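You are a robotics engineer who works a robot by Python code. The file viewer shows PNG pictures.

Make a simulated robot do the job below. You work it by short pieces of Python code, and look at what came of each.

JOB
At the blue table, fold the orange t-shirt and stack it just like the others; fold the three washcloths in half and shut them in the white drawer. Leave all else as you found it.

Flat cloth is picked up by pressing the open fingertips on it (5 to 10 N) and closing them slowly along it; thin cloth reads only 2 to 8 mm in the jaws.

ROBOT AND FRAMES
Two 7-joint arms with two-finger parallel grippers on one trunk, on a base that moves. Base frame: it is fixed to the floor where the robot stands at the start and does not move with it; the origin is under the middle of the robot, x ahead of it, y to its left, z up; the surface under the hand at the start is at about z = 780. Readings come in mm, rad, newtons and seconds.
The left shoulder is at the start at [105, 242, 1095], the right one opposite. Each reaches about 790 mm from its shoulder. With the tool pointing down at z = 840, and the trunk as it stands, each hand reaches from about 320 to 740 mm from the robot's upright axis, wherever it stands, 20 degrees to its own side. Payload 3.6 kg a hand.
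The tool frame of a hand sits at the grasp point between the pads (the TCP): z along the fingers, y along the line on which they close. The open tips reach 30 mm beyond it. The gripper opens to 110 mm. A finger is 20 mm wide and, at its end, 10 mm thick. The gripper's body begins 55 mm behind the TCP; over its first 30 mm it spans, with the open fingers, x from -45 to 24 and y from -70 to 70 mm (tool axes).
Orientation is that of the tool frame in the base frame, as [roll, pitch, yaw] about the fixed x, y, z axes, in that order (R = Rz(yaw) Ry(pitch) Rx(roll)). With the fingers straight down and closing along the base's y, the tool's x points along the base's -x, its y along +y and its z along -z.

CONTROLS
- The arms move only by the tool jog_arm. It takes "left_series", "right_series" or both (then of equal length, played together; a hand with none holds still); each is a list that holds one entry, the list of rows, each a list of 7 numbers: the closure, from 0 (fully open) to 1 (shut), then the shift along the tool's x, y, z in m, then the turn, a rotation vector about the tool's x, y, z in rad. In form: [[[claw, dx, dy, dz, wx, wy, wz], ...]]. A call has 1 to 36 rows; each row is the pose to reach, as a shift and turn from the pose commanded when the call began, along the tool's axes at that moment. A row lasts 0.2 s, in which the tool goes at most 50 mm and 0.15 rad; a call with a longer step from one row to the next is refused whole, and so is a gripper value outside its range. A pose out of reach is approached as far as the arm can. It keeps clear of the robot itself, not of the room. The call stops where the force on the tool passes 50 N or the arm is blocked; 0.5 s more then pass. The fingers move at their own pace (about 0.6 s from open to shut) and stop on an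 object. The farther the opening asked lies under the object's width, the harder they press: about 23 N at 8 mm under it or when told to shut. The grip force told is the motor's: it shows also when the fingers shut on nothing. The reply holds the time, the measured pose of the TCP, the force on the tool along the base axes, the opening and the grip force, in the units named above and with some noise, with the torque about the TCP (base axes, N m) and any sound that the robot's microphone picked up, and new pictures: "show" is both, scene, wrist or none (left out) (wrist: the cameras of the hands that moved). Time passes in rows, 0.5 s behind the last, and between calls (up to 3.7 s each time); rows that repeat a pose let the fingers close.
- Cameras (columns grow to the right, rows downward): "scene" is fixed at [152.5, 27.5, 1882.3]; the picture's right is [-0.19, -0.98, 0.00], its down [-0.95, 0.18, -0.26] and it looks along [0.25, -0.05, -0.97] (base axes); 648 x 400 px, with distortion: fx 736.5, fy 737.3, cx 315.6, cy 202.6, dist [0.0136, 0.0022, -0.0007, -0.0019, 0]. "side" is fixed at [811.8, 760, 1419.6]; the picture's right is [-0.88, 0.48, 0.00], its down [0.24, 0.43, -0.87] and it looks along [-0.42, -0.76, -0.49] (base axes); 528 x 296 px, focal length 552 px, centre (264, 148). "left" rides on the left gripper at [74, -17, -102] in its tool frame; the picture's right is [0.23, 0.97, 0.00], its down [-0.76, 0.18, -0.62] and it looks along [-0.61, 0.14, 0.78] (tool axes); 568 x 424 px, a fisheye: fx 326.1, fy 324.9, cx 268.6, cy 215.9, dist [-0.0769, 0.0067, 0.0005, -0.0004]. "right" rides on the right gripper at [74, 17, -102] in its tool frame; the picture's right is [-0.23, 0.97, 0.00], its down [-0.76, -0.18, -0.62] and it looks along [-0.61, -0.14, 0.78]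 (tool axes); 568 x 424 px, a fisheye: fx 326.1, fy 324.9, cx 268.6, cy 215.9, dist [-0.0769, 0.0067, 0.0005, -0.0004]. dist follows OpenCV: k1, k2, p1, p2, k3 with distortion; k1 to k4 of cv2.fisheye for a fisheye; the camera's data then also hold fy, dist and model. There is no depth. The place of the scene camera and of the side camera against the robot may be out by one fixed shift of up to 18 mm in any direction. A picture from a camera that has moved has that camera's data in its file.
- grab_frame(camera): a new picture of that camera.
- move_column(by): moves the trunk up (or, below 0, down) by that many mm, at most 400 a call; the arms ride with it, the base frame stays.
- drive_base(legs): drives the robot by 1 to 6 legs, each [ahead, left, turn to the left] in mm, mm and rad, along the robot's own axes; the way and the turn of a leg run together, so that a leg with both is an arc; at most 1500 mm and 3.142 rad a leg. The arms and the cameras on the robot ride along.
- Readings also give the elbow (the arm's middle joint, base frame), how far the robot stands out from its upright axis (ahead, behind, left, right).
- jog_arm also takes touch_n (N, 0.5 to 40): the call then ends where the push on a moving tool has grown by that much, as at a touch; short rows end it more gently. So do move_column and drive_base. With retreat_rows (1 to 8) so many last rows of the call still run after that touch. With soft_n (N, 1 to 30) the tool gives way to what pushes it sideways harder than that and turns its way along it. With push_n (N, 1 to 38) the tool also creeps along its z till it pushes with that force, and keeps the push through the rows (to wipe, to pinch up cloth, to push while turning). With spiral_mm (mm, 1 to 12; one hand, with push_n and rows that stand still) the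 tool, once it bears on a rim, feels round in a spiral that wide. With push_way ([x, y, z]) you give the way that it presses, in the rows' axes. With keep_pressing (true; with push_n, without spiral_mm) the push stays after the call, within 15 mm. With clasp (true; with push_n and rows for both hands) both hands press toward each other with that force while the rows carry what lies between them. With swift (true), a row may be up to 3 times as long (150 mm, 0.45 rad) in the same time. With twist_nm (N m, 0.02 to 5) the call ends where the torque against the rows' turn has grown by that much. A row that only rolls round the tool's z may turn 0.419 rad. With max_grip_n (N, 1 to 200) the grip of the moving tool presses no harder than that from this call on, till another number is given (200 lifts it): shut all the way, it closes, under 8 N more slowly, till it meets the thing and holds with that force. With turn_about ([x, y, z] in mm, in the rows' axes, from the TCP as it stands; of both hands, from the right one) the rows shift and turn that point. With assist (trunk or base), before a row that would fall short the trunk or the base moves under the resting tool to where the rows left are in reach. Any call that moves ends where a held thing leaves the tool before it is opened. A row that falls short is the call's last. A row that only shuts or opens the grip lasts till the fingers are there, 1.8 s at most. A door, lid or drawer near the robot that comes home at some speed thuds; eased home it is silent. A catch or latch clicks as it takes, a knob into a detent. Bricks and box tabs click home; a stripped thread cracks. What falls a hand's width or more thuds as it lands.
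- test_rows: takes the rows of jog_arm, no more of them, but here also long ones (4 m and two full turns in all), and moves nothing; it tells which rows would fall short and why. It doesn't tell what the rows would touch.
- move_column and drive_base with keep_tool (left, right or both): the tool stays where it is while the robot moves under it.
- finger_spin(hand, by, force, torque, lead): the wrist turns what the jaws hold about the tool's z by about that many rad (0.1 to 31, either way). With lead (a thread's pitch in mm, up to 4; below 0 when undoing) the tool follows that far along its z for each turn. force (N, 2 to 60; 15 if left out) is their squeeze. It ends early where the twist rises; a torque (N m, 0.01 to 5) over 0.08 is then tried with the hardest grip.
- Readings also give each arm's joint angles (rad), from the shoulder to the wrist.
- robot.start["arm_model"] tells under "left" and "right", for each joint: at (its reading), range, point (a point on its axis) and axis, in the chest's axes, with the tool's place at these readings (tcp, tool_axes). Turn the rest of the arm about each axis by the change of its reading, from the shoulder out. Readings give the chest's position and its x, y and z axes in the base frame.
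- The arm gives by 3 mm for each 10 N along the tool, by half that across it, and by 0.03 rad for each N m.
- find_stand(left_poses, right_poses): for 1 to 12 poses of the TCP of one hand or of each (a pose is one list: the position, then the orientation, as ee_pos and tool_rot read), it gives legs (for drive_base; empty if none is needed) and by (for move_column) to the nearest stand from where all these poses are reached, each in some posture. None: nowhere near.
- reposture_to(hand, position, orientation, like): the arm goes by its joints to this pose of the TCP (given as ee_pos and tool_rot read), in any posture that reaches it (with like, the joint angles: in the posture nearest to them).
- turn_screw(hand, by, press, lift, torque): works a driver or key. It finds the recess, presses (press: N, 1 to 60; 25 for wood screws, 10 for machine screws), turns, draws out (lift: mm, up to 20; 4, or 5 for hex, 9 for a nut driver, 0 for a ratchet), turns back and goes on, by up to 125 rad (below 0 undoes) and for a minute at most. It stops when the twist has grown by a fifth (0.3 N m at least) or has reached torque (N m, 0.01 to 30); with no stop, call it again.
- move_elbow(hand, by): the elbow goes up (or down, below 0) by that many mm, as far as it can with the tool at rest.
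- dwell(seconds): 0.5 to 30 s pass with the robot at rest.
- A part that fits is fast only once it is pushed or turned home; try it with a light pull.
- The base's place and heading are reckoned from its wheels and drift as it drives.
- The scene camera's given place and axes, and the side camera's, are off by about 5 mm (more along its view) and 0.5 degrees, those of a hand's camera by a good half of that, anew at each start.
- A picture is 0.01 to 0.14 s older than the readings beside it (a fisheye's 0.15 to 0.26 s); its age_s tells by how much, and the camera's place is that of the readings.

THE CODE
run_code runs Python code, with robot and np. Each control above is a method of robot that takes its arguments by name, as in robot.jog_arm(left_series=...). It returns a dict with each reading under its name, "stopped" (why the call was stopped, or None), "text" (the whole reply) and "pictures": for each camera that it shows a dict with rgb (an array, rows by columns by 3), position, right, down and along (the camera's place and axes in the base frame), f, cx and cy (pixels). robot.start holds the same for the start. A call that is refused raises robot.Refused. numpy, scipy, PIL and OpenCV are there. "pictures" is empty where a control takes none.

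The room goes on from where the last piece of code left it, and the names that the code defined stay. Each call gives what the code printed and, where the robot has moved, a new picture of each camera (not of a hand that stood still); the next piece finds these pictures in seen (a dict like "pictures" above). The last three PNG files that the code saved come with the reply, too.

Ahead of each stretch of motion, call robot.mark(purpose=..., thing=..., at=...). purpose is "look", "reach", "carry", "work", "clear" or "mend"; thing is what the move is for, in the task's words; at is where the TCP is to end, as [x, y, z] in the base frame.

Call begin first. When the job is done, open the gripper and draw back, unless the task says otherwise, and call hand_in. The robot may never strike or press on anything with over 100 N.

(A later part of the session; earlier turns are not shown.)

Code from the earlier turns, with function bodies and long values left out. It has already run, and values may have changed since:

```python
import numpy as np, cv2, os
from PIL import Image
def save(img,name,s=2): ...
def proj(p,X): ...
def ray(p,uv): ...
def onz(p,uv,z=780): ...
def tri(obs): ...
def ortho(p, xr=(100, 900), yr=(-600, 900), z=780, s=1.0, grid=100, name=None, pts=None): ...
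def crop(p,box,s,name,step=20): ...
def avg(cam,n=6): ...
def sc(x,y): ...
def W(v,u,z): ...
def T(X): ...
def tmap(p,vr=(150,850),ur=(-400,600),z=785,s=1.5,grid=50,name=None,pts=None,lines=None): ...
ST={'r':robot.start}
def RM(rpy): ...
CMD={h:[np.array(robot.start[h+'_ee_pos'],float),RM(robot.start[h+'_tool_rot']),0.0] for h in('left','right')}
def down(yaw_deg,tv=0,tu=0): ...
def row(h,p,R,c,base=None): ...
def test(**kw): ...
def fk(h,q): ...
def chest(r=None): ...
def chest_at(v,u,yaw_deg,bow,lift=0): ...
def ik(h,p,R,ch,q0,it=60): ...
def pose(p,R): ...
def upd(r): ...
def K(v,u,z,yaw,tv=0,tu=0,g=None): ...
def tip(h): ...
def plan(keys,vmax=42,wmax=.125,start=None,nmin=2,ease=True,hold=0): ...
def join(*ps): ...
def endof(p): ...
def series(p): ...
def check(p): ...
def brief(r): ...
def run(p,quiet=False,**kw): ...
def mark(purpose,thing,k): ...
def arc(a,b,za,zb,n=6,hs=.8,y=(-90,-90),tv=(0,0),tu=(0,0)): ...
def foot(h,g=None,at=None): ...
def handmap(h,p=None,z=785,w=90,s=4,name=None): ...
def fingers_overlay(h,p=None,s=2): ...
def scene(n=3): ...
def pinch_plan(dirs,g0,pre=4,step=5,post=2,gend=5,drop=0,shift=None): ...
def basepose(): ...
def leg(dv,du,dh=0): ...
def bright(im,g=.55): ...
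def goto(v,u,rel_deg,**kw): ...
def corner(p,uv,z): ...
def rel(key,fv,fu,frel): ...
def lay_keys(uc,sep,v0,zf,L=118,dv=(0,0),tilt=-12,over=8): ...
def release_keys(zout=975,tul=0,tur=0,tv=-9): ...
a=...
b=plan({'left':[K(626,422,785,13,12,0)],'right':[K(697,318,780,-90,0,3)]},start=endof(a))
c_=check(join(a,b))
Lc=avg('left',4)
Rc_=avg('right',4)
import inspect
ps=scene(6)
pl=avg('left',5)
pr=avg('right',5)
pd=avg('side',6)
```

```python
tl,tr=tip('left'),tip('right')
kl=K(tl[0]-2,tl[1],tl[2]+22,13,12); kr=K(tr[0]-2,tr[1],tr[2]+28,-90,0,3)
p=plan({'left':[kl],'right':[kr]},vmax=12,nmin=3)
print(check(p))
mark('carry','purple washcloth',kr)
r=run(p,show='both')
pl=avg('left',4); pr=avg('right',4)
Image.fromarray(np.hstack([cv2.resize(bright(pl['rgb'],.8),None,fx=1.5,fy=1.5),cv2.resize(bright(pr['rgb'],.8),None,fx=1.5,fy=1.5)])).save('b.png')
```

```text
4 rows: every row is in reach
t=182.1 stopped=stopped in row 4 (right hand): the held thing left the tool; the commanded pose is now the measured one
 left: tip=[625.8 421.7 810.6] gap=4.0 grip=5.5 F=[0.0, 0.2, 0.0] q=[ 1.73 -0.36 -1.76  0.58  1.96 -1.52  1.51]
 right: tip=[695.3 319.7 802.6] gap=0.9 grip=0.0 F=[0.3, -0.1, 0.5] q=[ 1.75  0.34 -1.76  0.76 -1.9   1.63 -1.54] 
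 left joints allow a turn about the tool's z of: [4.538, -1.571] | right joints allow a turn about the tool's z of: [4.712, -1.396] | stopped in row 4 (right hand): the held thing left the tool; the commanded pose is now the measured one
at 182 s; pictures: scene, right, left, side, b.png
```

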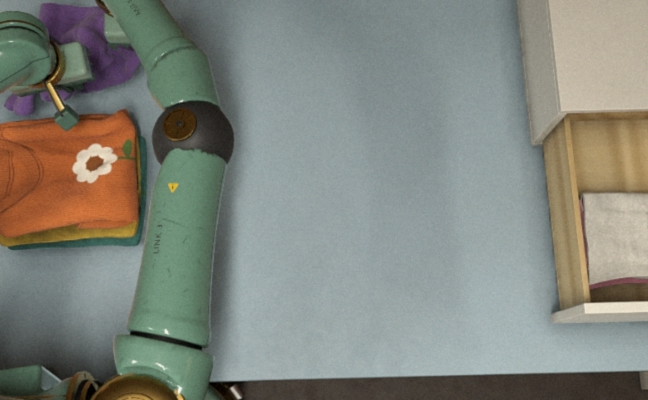

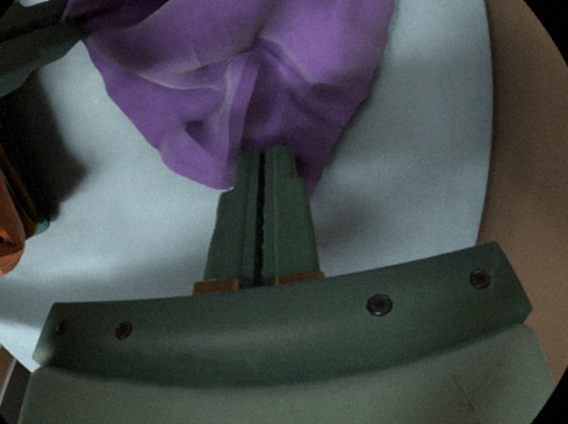

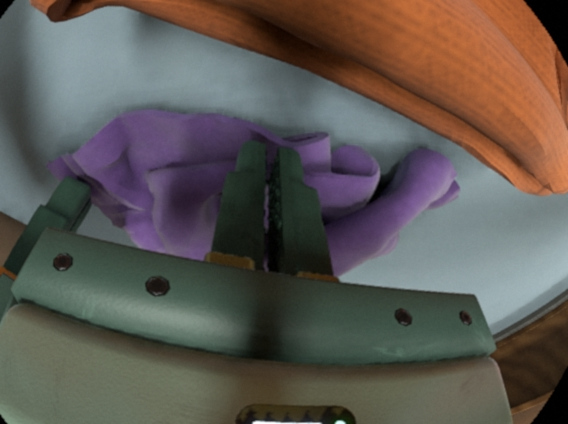

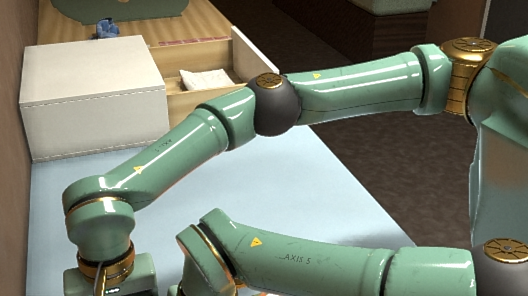

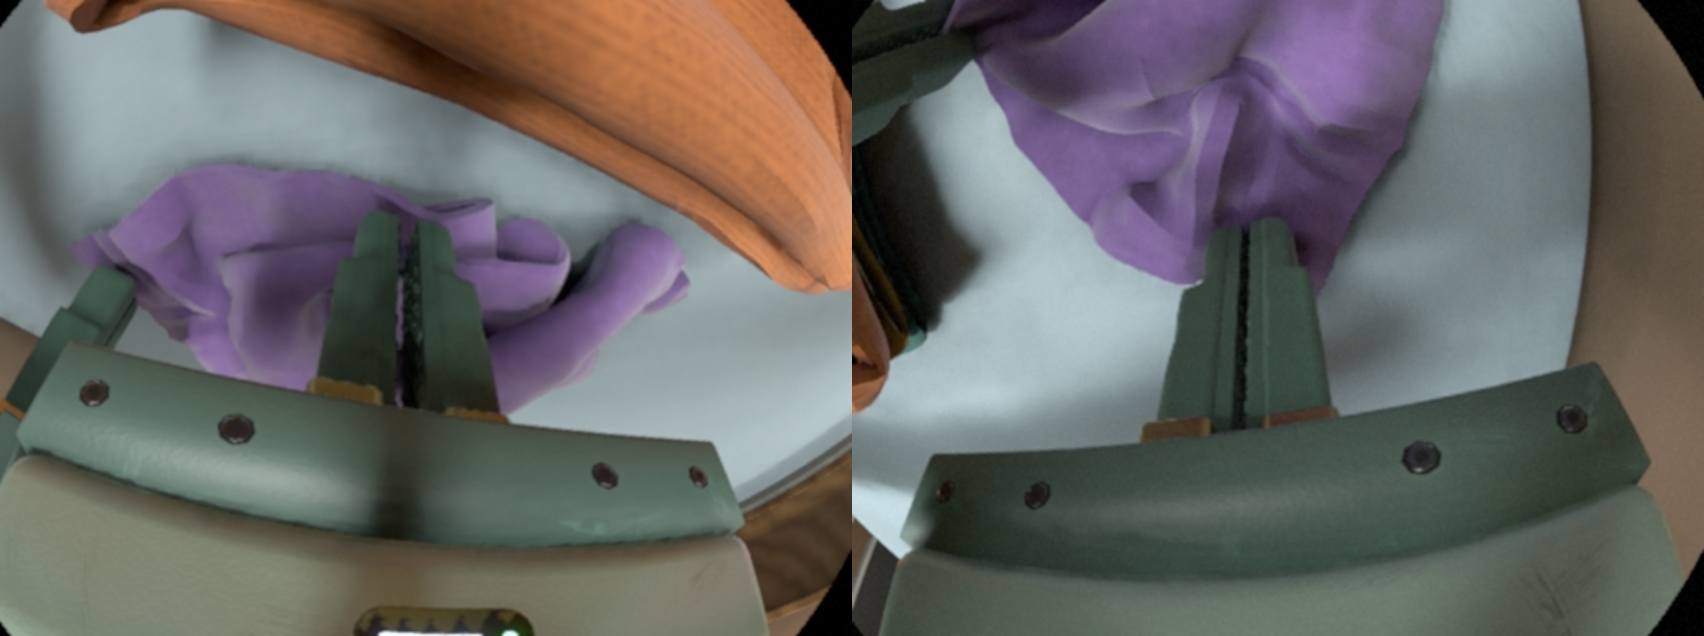

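```python
pr=avg('right',6); pl=avg('left',6)
pb=dict(pr); pb['rgb']=bright(pr['rgb'],.7)
tmap(pb,vr=(600,800),ur=(250,450),z=783,s=5,grid=20,lines=[T(l)[:,:2] for l in foot('right')],name='a.png')
pb=dict(pl); pb['rgb']=bright(pl['rgb'],.7)
crop(pb,(30,80,480,290),3,'b.png')
pb=dict(pr); pb['rgb']=bright(pr['rgb'],.7)
crop(pb,(60,0,420,260),3.4,'c.png')
```

```text
at 182 s; pictures: a.png, b.png, c.png
```

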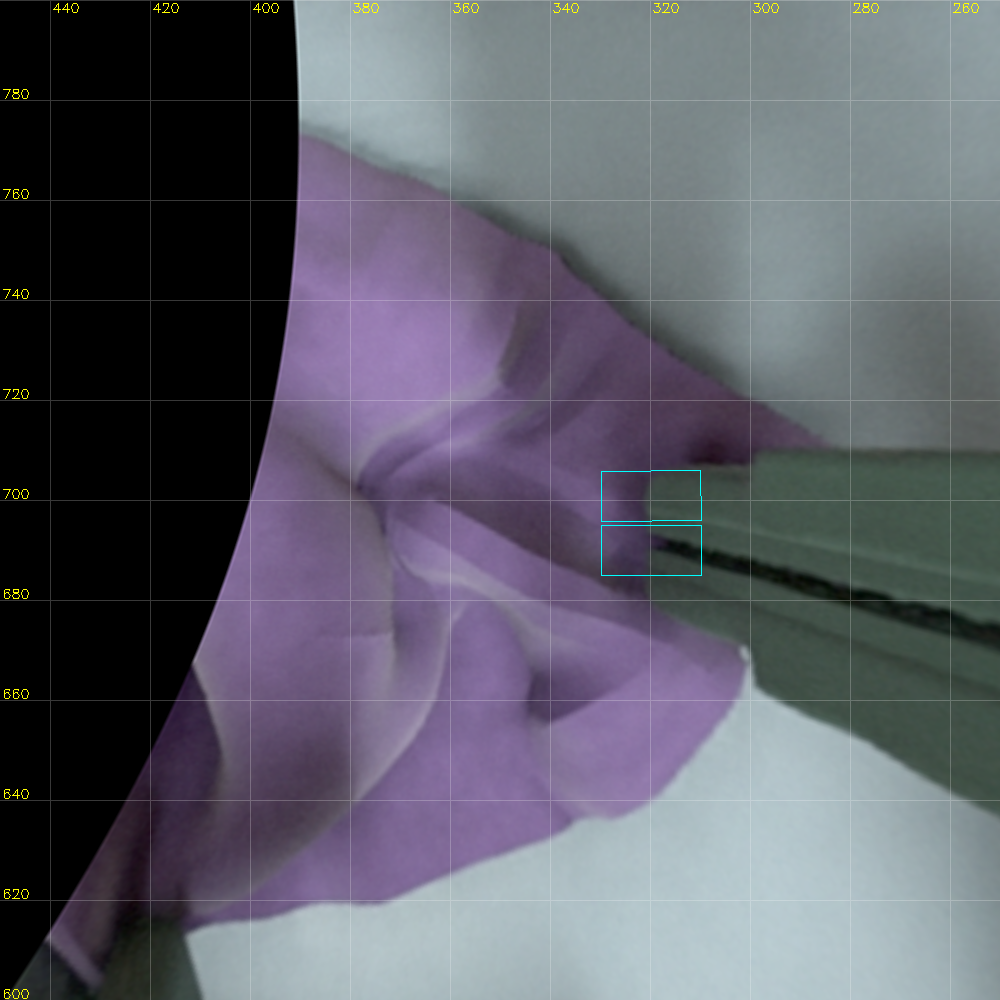

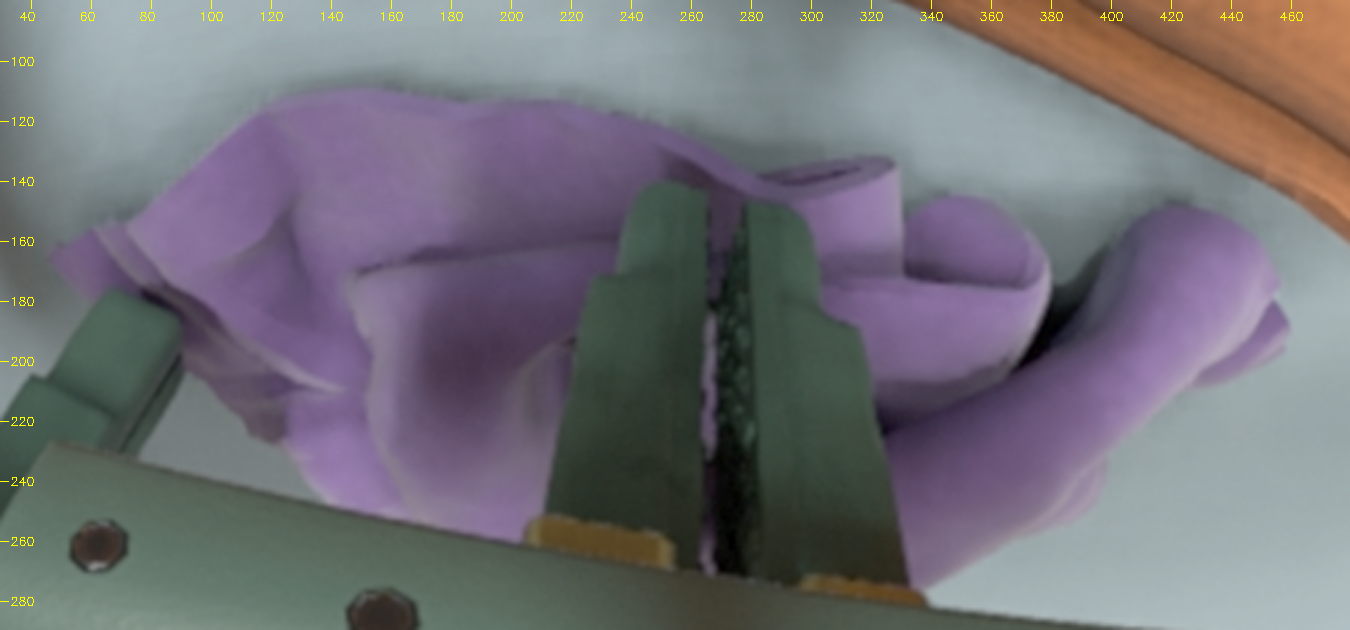

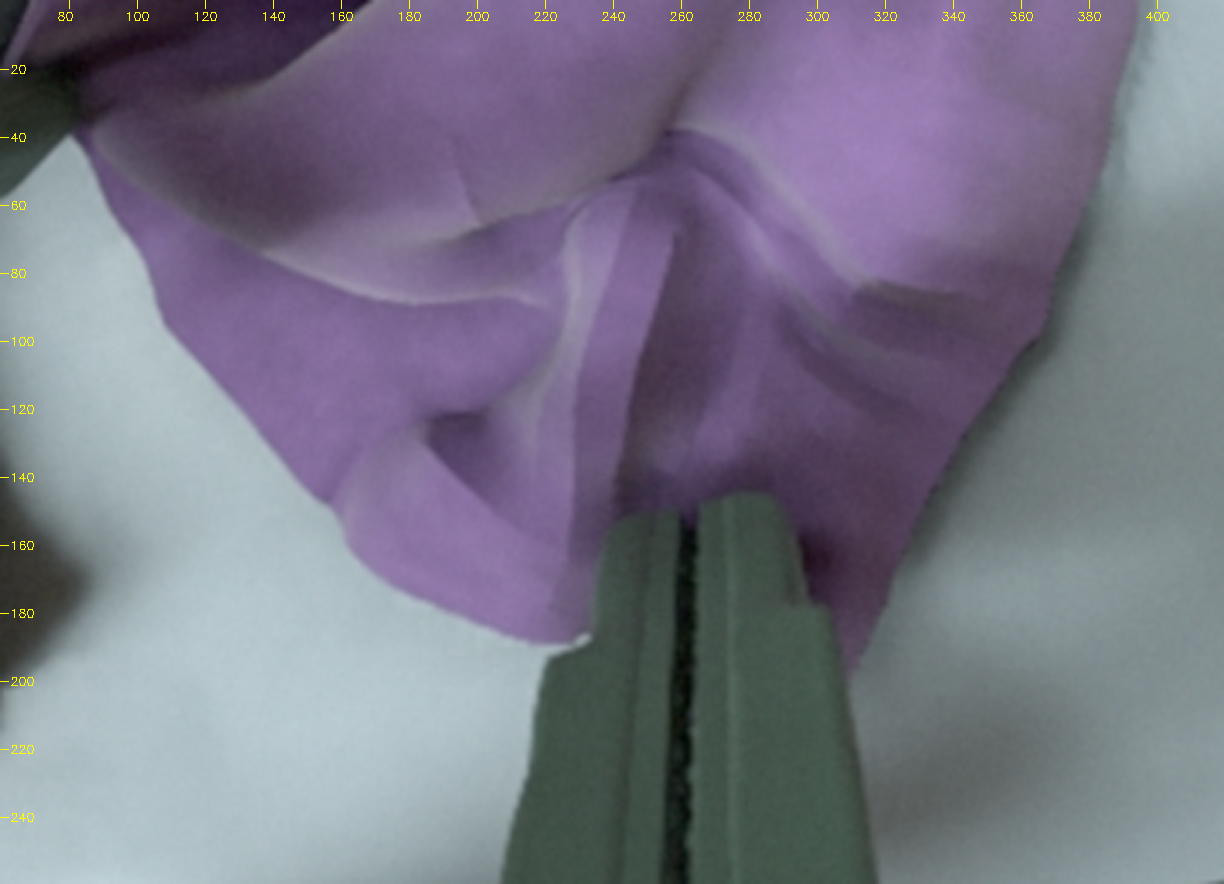

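```python
k1=K(704,325,806,-90,0,2,g=43); k2=K(707,328,786,-90,0,2,g=43)
p=plan({'right':[k1,k2]},vmax=12,nmin=4)
print(check(p))
mark('mend','purple washcloth',k2)
r=run(p,show='wrist')
pr=avg('right',5); pb=dict(pr); pb['rgb']=bright(pr['rgb'],.7)
tmap(pb,vr=(620,790),ur=(250,420),z=783,s=5,grid=20,lines=[T(l)[:,:2] for l in foot('right')],name='a.png')
```

```text
4 rows: every row is in reach
t=183.3 stopped=None
 left: tip=[626.  421.7 810.2] gap=4.0 grip=5.4 F=[-0.1, 0.2, -0.1] q=[ 1.73 -0.36 -1.76  0.57  1.96 -1.52  1.51]
 right: tip=[706.8 327.8 785.7] gap=43.2 grip=0.0 F=[0.0, -0.1, 0.7] q=[ 1.71  0.22 -1.77  0.53 -1.88  1.63 -1.63] 
 right joints allow a turn about the tool's z of: [4.712, -1.396]
at 183 s; pictures: scene, right, side, a.png
```

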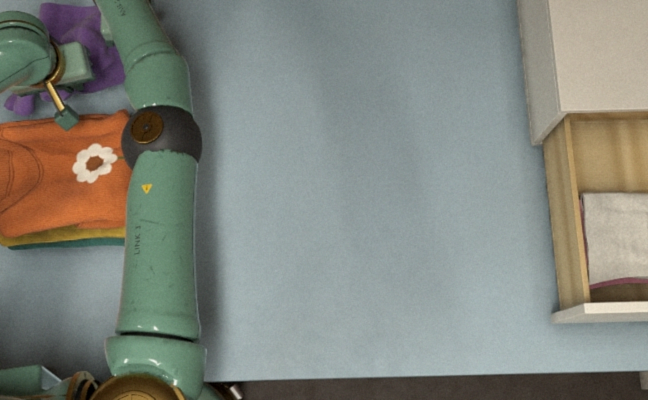

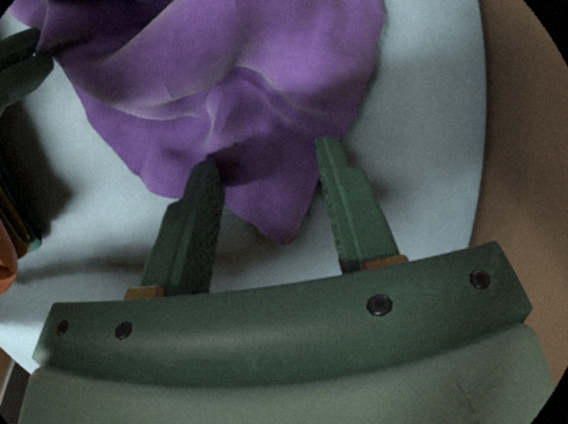

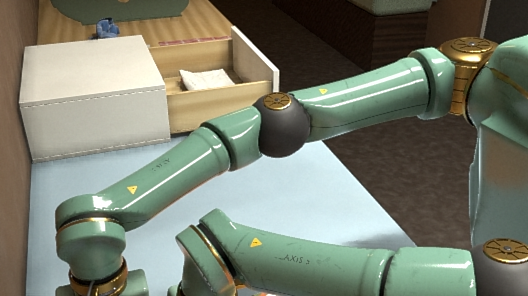

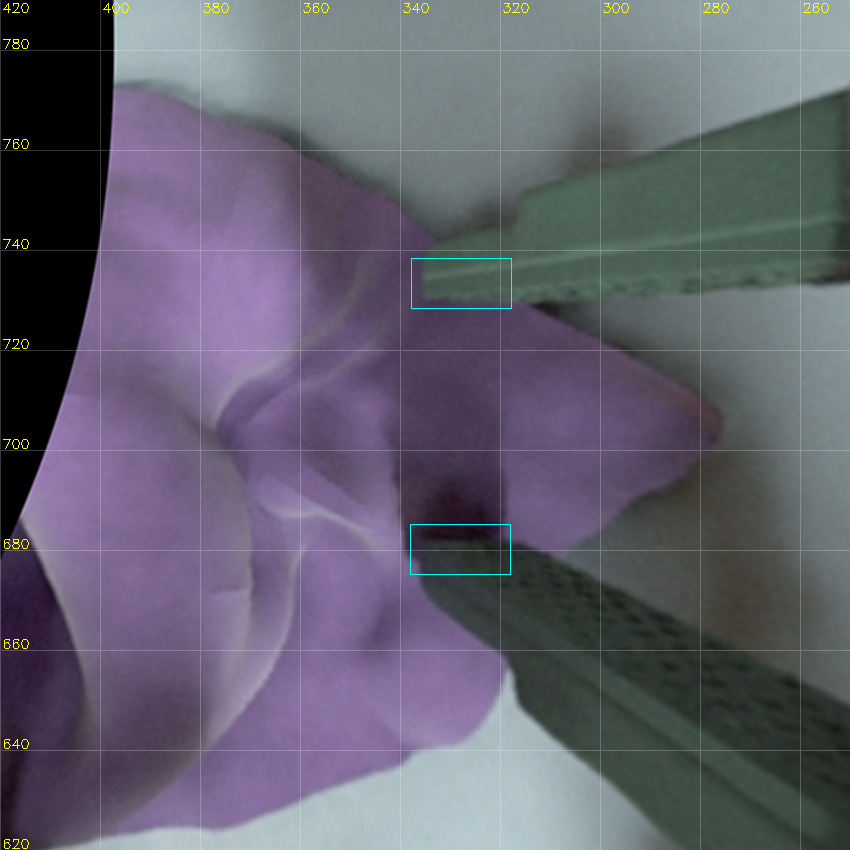

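```python
p=pinch_plan({'right':(0,0)},43,pre=5,gend=6,step=5,shift={'right':(-2,0)})
mark('reach','purple washcloth',CMD['right'][0])
r=run(p,push_n=8,show='wrist')
pr=avg('right',4); crop(bright(pr['rgb'],.7),(60,0,420,300),3,'c.png')
```

```text
t=188.1 stopped=None
 left: tip=[625.6 422.  810.6] gap=4.0 grip=5.6 F=[-0.4, 0.2, -0.2] q=[ 1.73 -0.36 -1.76  0.57  1.96 -1.52  1.51]
 right: tip=[705.  328.5 777.7] gap=7.3 grip=20.4 F=[0.8, -0.2, 8.8] q=[ 1.7   0.22 -1.77  0.54 -1.89  1.61 -1.61] 
 right joints allow a turn about the tool's z of: [4.712, -1.396]
at 188 s; pictures: scene, right, side, c.png
```

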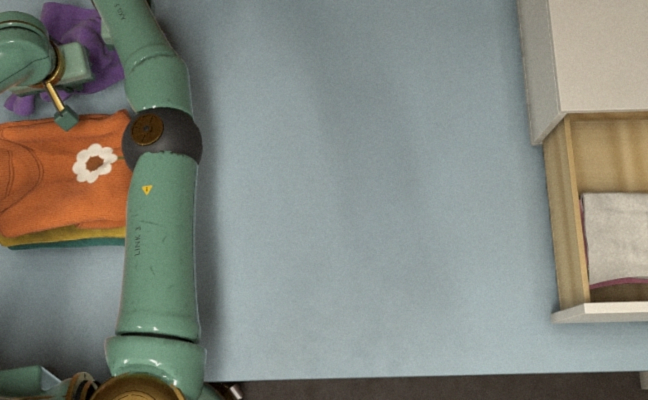

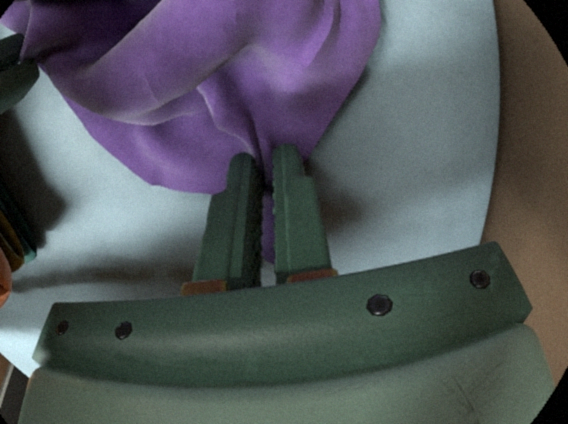

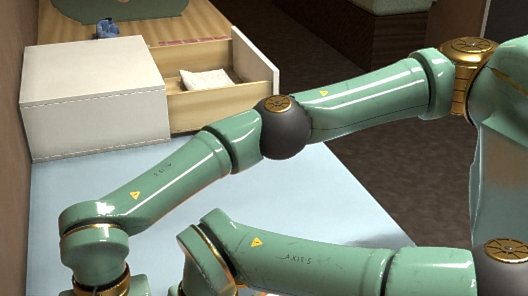

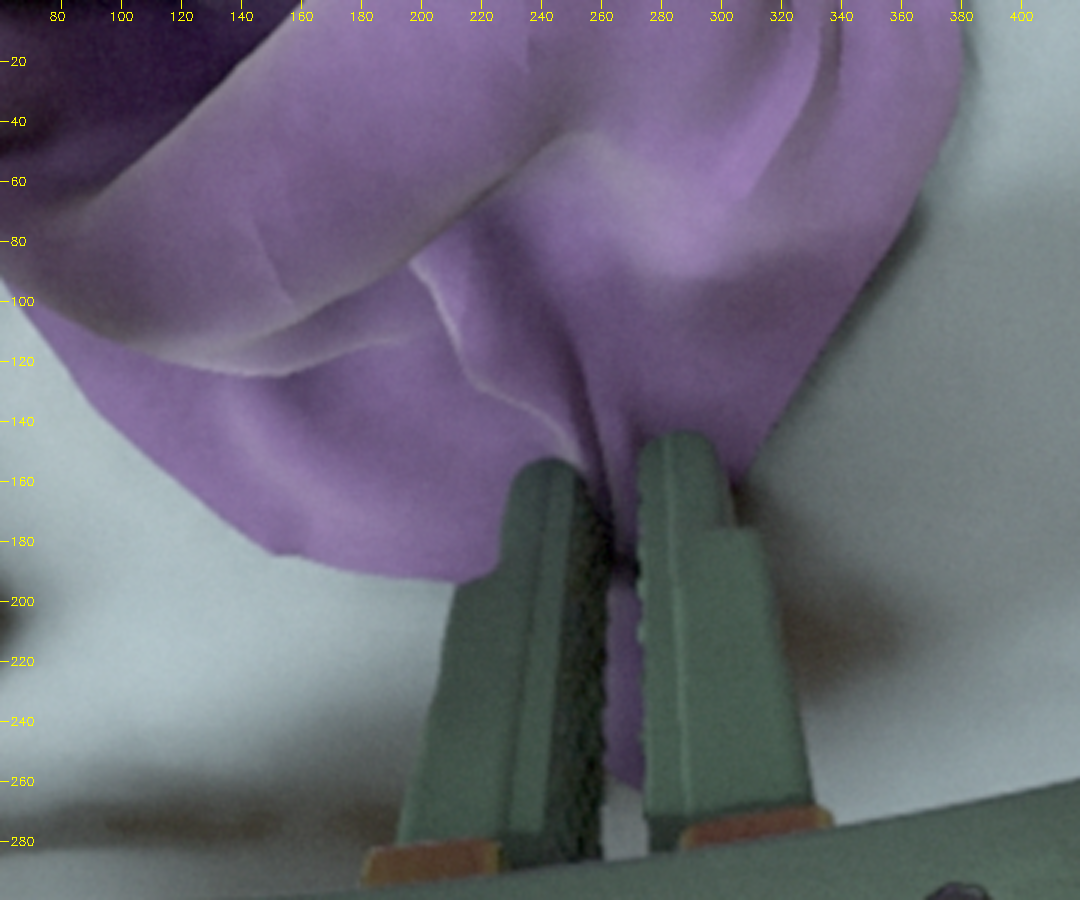

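```python
print(ST['r']['text'])
kl=[K(626,422,815,13,12),K(632,424,900,10,14),K(634,428,1000,3,16),K(630,432,1085,-5,16)]
kr=[K(705,328,800,-90,0,2),K(702,324,897,-93,2,2),K(696,316,997,-100,4,2),K(684,308,1082,-108,6,2)]
p=plan({'left':kl,'right':kr},vmax=30)
print(check(p))
```

```text
time: 188.1
left_ee_pos: [679.5, 316.4, 840.0]
left_tool_rot: [-3.093, 0.201, -3.077]
left_contact_force: [-0.4, 0.2, -0.2]
left_mean force: [-0.22, 0.28, -0.07]
left_torque: [-0.01, -0.05, -0.01]
left_finger_gap: 4.0
left_gripper_force: 5.6
left_joint angles: [1.731, -0.356, -1.759, 0.574, 1.955, -1.52, 1.508]
left_elbow: [455.9, 542.0, 1065.9]
right_ee_pos: [748.6, 209.3, 807.7]
right_tool_rot: [3.14, -0.033, 1.405]
right_contact_force: [0.8, -0.2, 8.8]
right_mean force: [-0.53, 0.0, 6.84]
right_torque: [-0.05, 0.07, -0.04]
right_finger_gap: 7.3
right_gripper_force: 20.4
right_joint angles: [1.698, 0.218, -1.768, 0.538, -1.887, 1.607, -1.614]
right_elbow: [468.1, 154.1, 1052.9]
right joints allow a turn about the tool's z of: [4.712, -1.396]
trunk travel left (down, up): [-212.0, 551.0]
robot x, y, heading: [65.0, 451.5, -0.037]
stands out: [750.0, 310.0, 310.0, 350.0]
chest position: [151.4, 448.0, 1098.6]
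chest axes: [[0.9706, -0.0387, -0.2374], [0.0398, 0.9992, -0.0001], [0.2372, -0.0094, 0.9714]]
12 rows: left hand would fall short: row 11, 12 (row 11: joint 2 at its end (1 is at the shoulder); short by 13.0 mm and 0.017 rad; no clear posture reaches the last pose from here; it does with the base 100.0 mm ahead and 0.0 to the left; it does with the tool turned by [-0.122, -0.506, -0.017] rad about the base axes; with assist the robot looks for a place from which the rows are in reach)
at 188 s; pictures: scene, side
```

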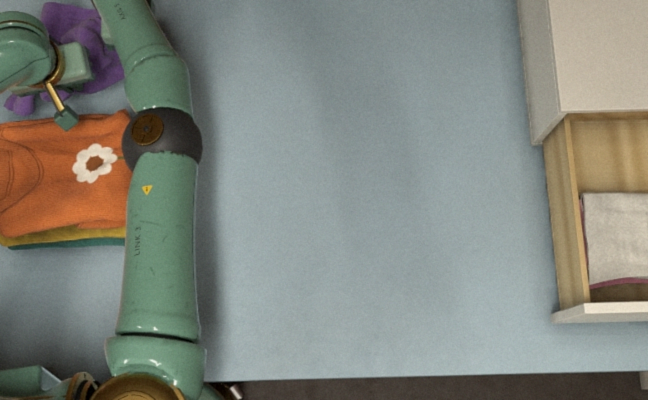

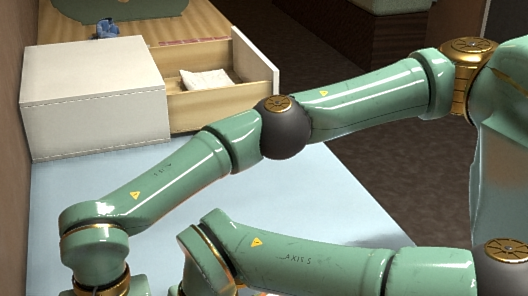

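```python
kl=[K(626,422,815,13,12),K(632,424,900,10,15),K(634,428,990,3,21),K(630,432,1070,-5,27)]
kr=[K(705,328,800,-90,0,2),K(702,324,897,-93,3,2),K(696,316,987,-100,8,2),K(684,308,1067,-108,13,2)]
p=plan({'left':kl,'right':kr},vmax=28)
c=check(p); print(c)
if 'every row' in c:
    mark('carry','purple washcloth',kr[-1])
    r=run(p,show='both')
```

```text
12 rows: every row is in reach
t=191.0 stopped=None
 left: tip=[ 630.4  432.4 1069.6] gap=4.0 grip=4.9 F=[-0.3, -0.4, -0.7] q=[ 2.19 -0.2  -1.56  0.88  2.07 -1.8   1.45]
 right: tip=[ 684.7  307.7 1063.7] gap=6.8 grip=18.4 F=[0.5, 0.1, 0.6] q=[ 2.26  0.49 -1.78  1.07 -1.96  1.91 -1.19] 
 left joints allow a turn about the tool's z of: [4.538, -1.92] | right joints allow a turn about the tool's z of: [4.538, -1.745]
at 191 s; pictures: scene, right, left, side
```

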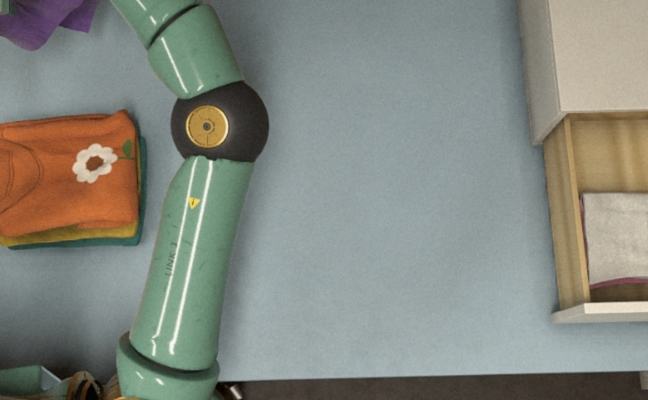

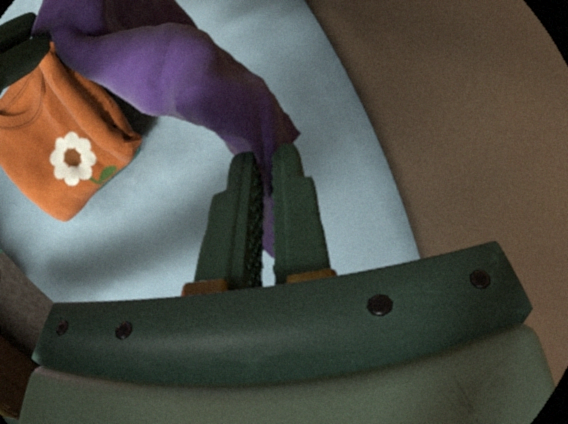

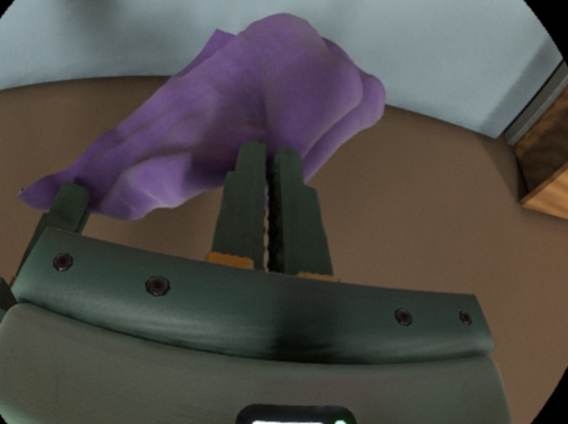

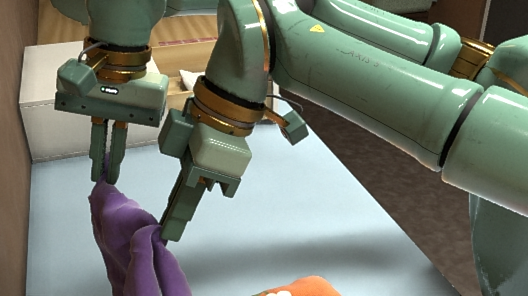

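```python
mark('carry','purple washcloth',W(650,-150,1095))
r=goto(-18,70,0)
pd=avg('side',5); ps=scene(4); pl=avg('left',4); pr=avg('right',4)
crop(pd,(0,0,300,296),3.5,'a.png')
Image.fromarray(np.hstack([cv2.resize(bright(pl['rgb'],.8),None,fx=1.5,fy=1.5),cv2.resize(bright(pr['rgb'],.8),None,fx=1.5,fy=1.5)])).save('b.png')
brief(r)
```

```text
leg [-3.33380e+01 -3.84737e+02 -1.25000e-01] stopped None t 194.2 base [-14.5  67.3] 0.3 tips [ 613.  -35. 1069.] [ 652. -165. 1063.]
t=194.2 stopped=None
 left: tip=[ 613.1  -35.3 1069.5] gap=4.0 grip=4.7 F=[-0.3, 0.0, -0.5] q=[ 2.19 -0.2  -1.56  0.9   2.07 -1.8   1.46]
 right: tip=[ 652.  -165.3 1062.8] gap=6.8 grip=17.6 F=[0.1, 0.4, 0.7] q=[ 2.25  0.49 -1.78  1.07 -1.96  1.91 -1.19]
at 195 s; pictures: scene, right, left, side, a.png, b.png
```

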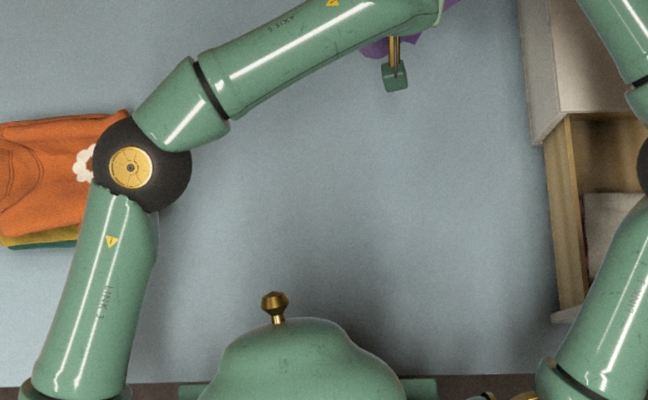

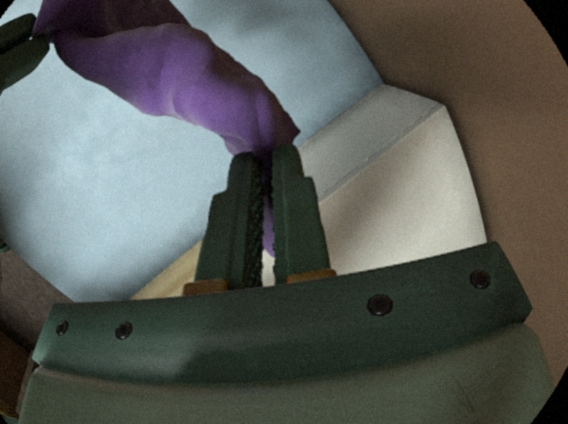

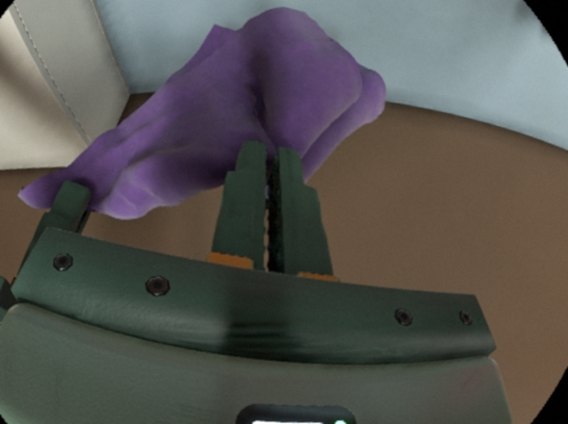

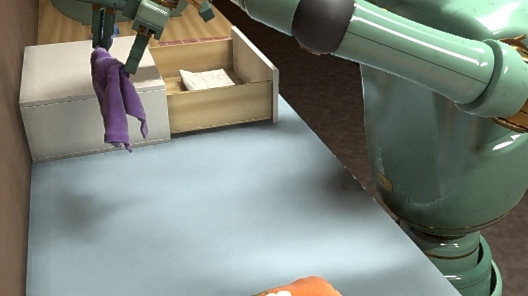

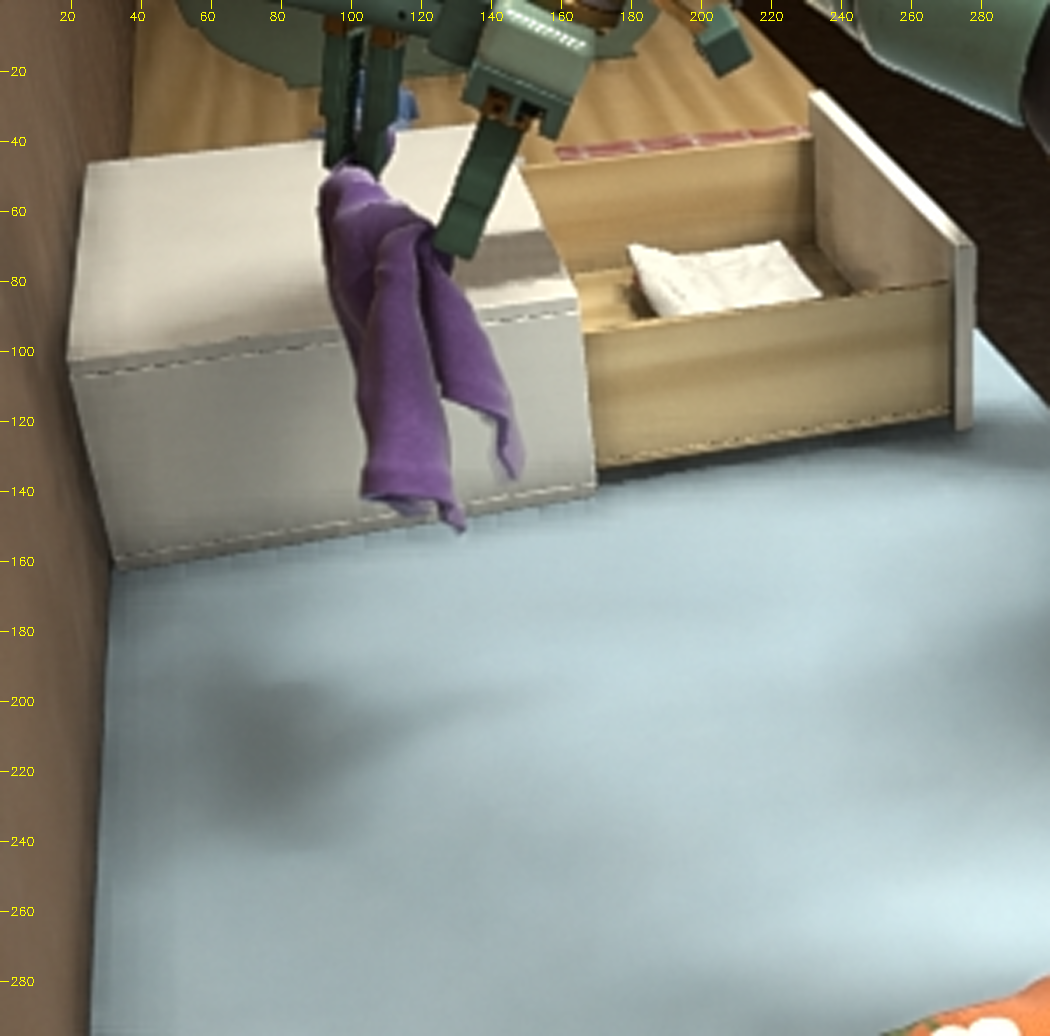

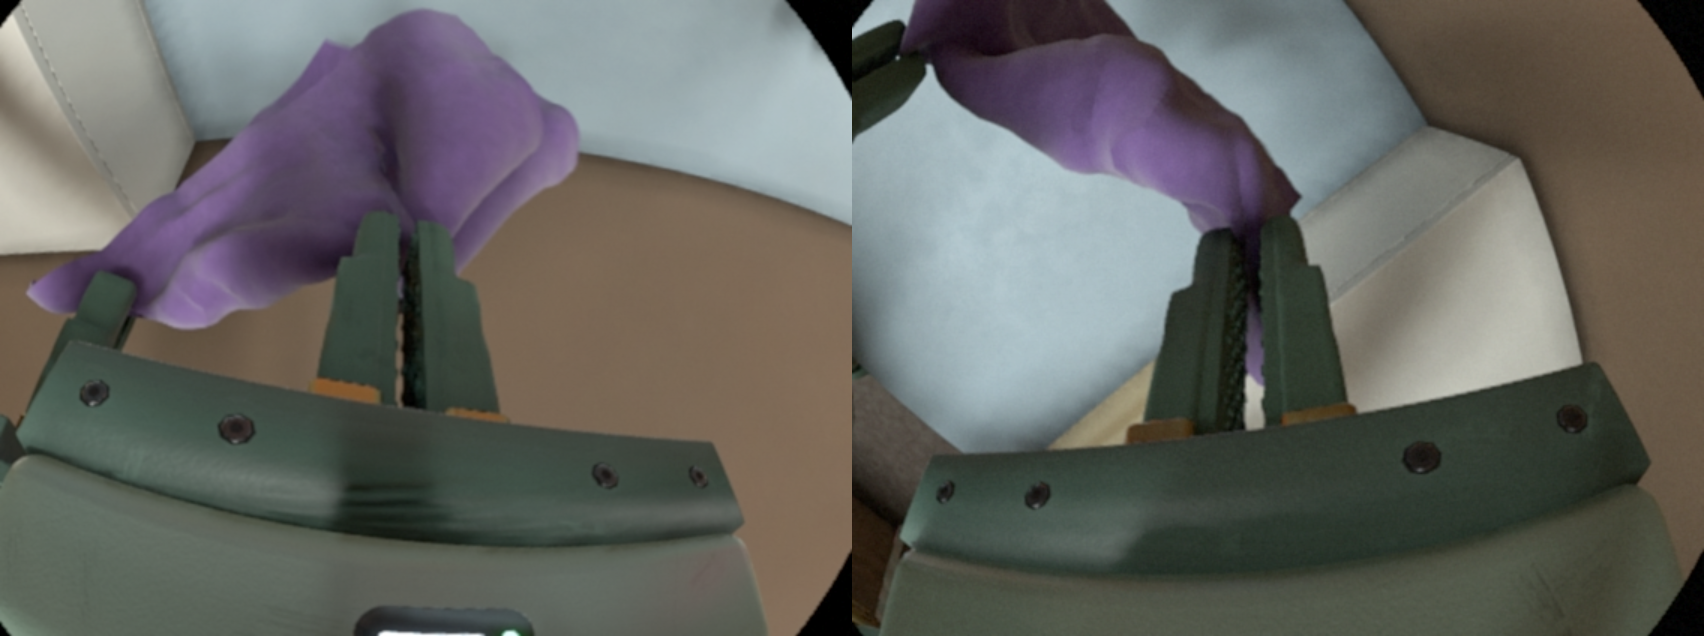

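```python
for nm,uv in (('P1',(146,136)),('P2',(131,151))):
    X,res=tri([(pl,(216,26)),(pd,uv)]); print(nm,'left',T(X).round(),res)
    X,res=tri([(pr,(299,133)),(pd,uv)]); print(nm,'right',T(X).round(),res)
X,res=tri([(pl,(216,26)),(pr,(299,133))]); print('lr',T(X).round(),res,proj(pd,X))
print(proj(pd,W(*tip('left'))),proj(pd,W(*tip('right'))))
crop(ps,(330,0,480,110),7,'a.png')
crop(bright(pd['rgb'],.7),(80,30,170,165),8,'b.png',step=10)
crop(bright(pl['rgb'],.7),(0,0,400,240),3,'c.png')
```

```text
P1 left [598. -75. 934.] [array([ 10.2, -21.4]), array([-8.8, -5.3])]
P1 right [ 624. -236.  846.] [array([-43.1,  23.7]), array([-26.8,   0.1])]
P2 left [625. -87. 897.] [array([  6.3, -13.8]), array([-6.7, -3.9])]
P2 right [ 642. -261.  797.] [array([-26.1,  15.6]), array([-18.5,   0.7])]
lr [ 662. -154.  910.] [array([-61. ,  28.8]), array([-57.9, -41.3])] [100.28122109 129.005981  ]
[122.50050603  72.06045746] [93.6861086  53.85894474]
at 195 s; pictures: a.png, b.png, c.png
```

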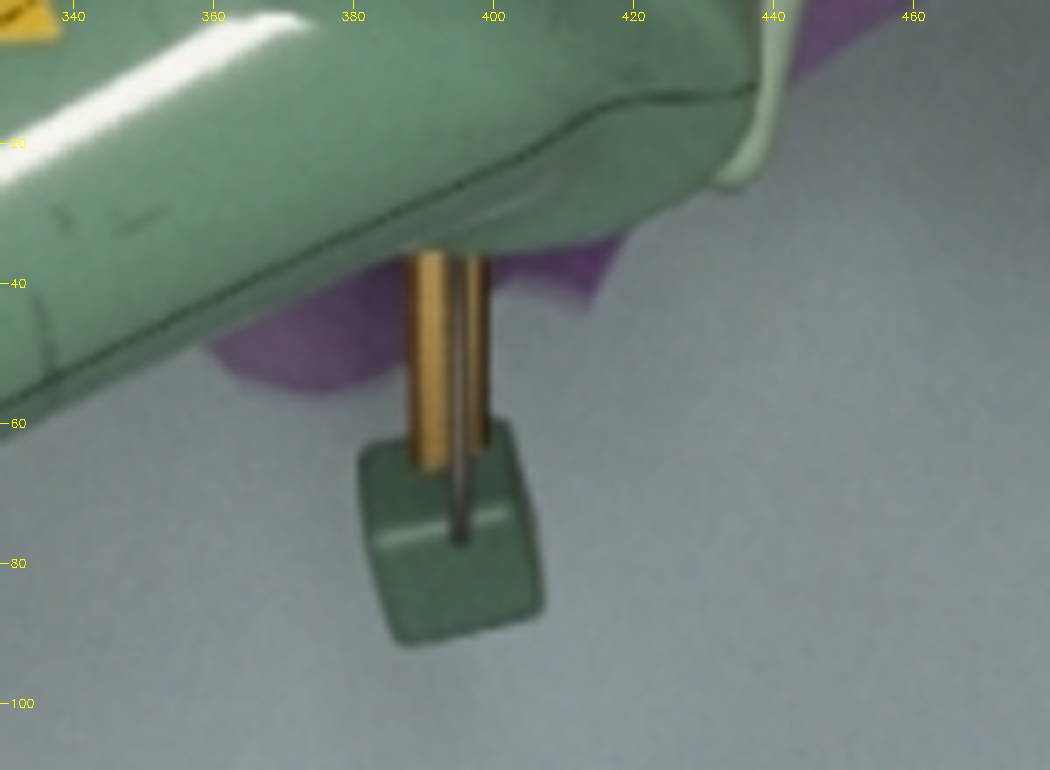

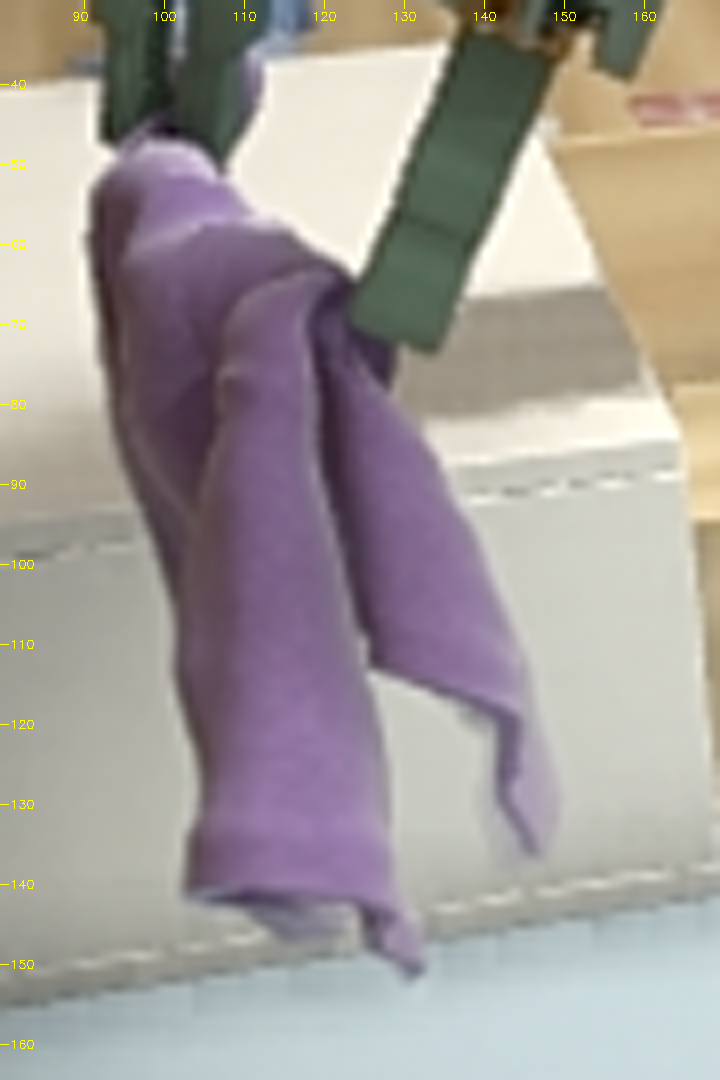

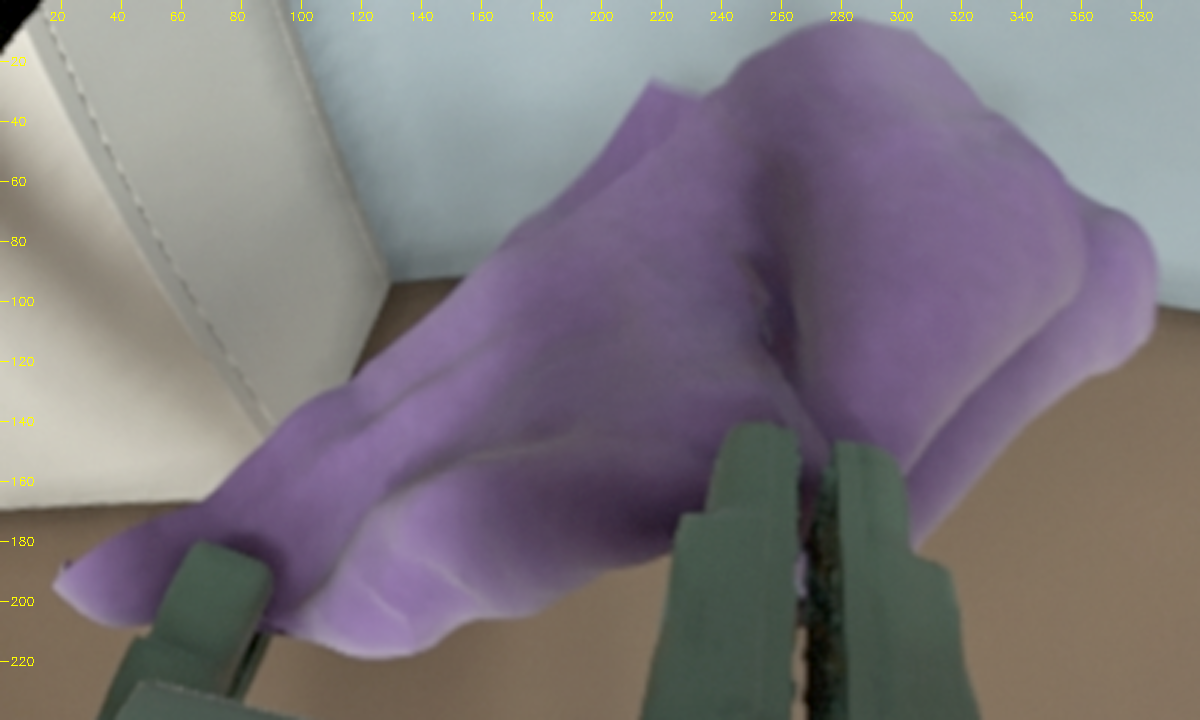

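```python
X,res=tri([(pl,(216,26)),(ps,(413,44))]); print('D',T(X).round(),res,proj(pd,X),proj(pr,X))
kl=[K(622,5,1030,-12,22),K(605,32,978,-12,20),K(555,28,930,-12,16),K(490,12,872,-12,12),K(430,-4,826,-12,8),K(392,-14,812,-12,6)]
kr=[K(660,-125,1024,-110,11,2),K(644,-100,972,-105,10,2),K(594,-105,924,-100,9,2),K(530,-122,866,-95,7,2),K(470,-139,818,-92,4,2),K(432,-149,803,-90,2,2)]
print([round(float(np.linalg.norm(a[0]-b[0]))) for a,b in zip(kl,kr)], np.linalg.norm(tip('left')-tip('right')))
p=plan({'left':kl,'right':kr},vmax=28)
print(check(p))
```

```text
D [ 663. -104.  859.] [array([-1. , -0.8]), array([-0.7, -0.6])] [106.21877678 162.99853098] [205.89598784  52.12840492]
[136, 138, 139, 140, 141, 141] 135.86358334925612
15 rows: every row is in reach
at 196 s; pictures: scene, side
```

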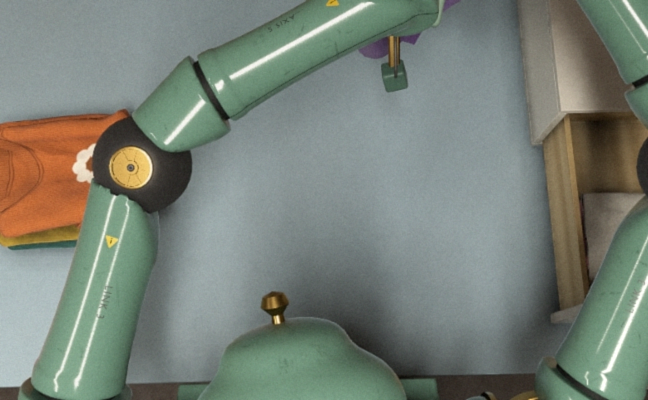

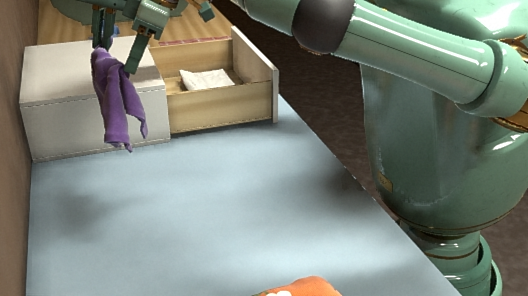

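```python
kl=[K(630,8,1035,-12,24),K(612,34,982,-12,21),K(558,30,925,-12,16),K(495,14,865,-12,12),K(432,-2,826,-12,8),K(378,-14,812,-12,6)]
kr=[K(668,-122,1029,-110,12,2),K(651,-98,976,-105,11,2),K(597,-103,919,-100,9,2),K(535,-120,859,-95,7,2),K(472,-137,818,-92,4,2),K(418,-148,803,-90,2,2)]
p=plan({'left':kl,'right':kr},vmax=27)
c=check(p); print(c)
if 'every row' in c:
    mark('work','purple washcloth',kr[-1])
    r=run(p,show='both')
    ps=scene(4); pd=avg('side',5)
    tmap(ps,vr=(280,760),ur=(-280,240),z=787,s=2,name='a.png'); crop(pd,(40,100,320,296),4,'b.png')
```

```text
17 rows: every row is in reach
t=200.0 stopped=None
 left: tip=[378.4 -13.  812.3] gap=4.0 grip=5.3 F=[0.0, 0.1, 0.1] q=[ 1.88 -0.06 -1.83  1.78  1.95 -1.58  2.11]
 right: tip=[ 417.9 -147.   803.5] gap=6.6 grip=18.4 F=[0.3, 0.1, 0.7] q=[ 1.84  0.94 -1.87  2.18 -2.19  1.54 -0.76] 
 left joints allow a turn about the tool's z of: [5.585, -1.396] | right joints allow a turn about the tool's z of: [4.363, -2.443]
at 200 s; pictures: scene, right, left, side, a.png, b.png
```

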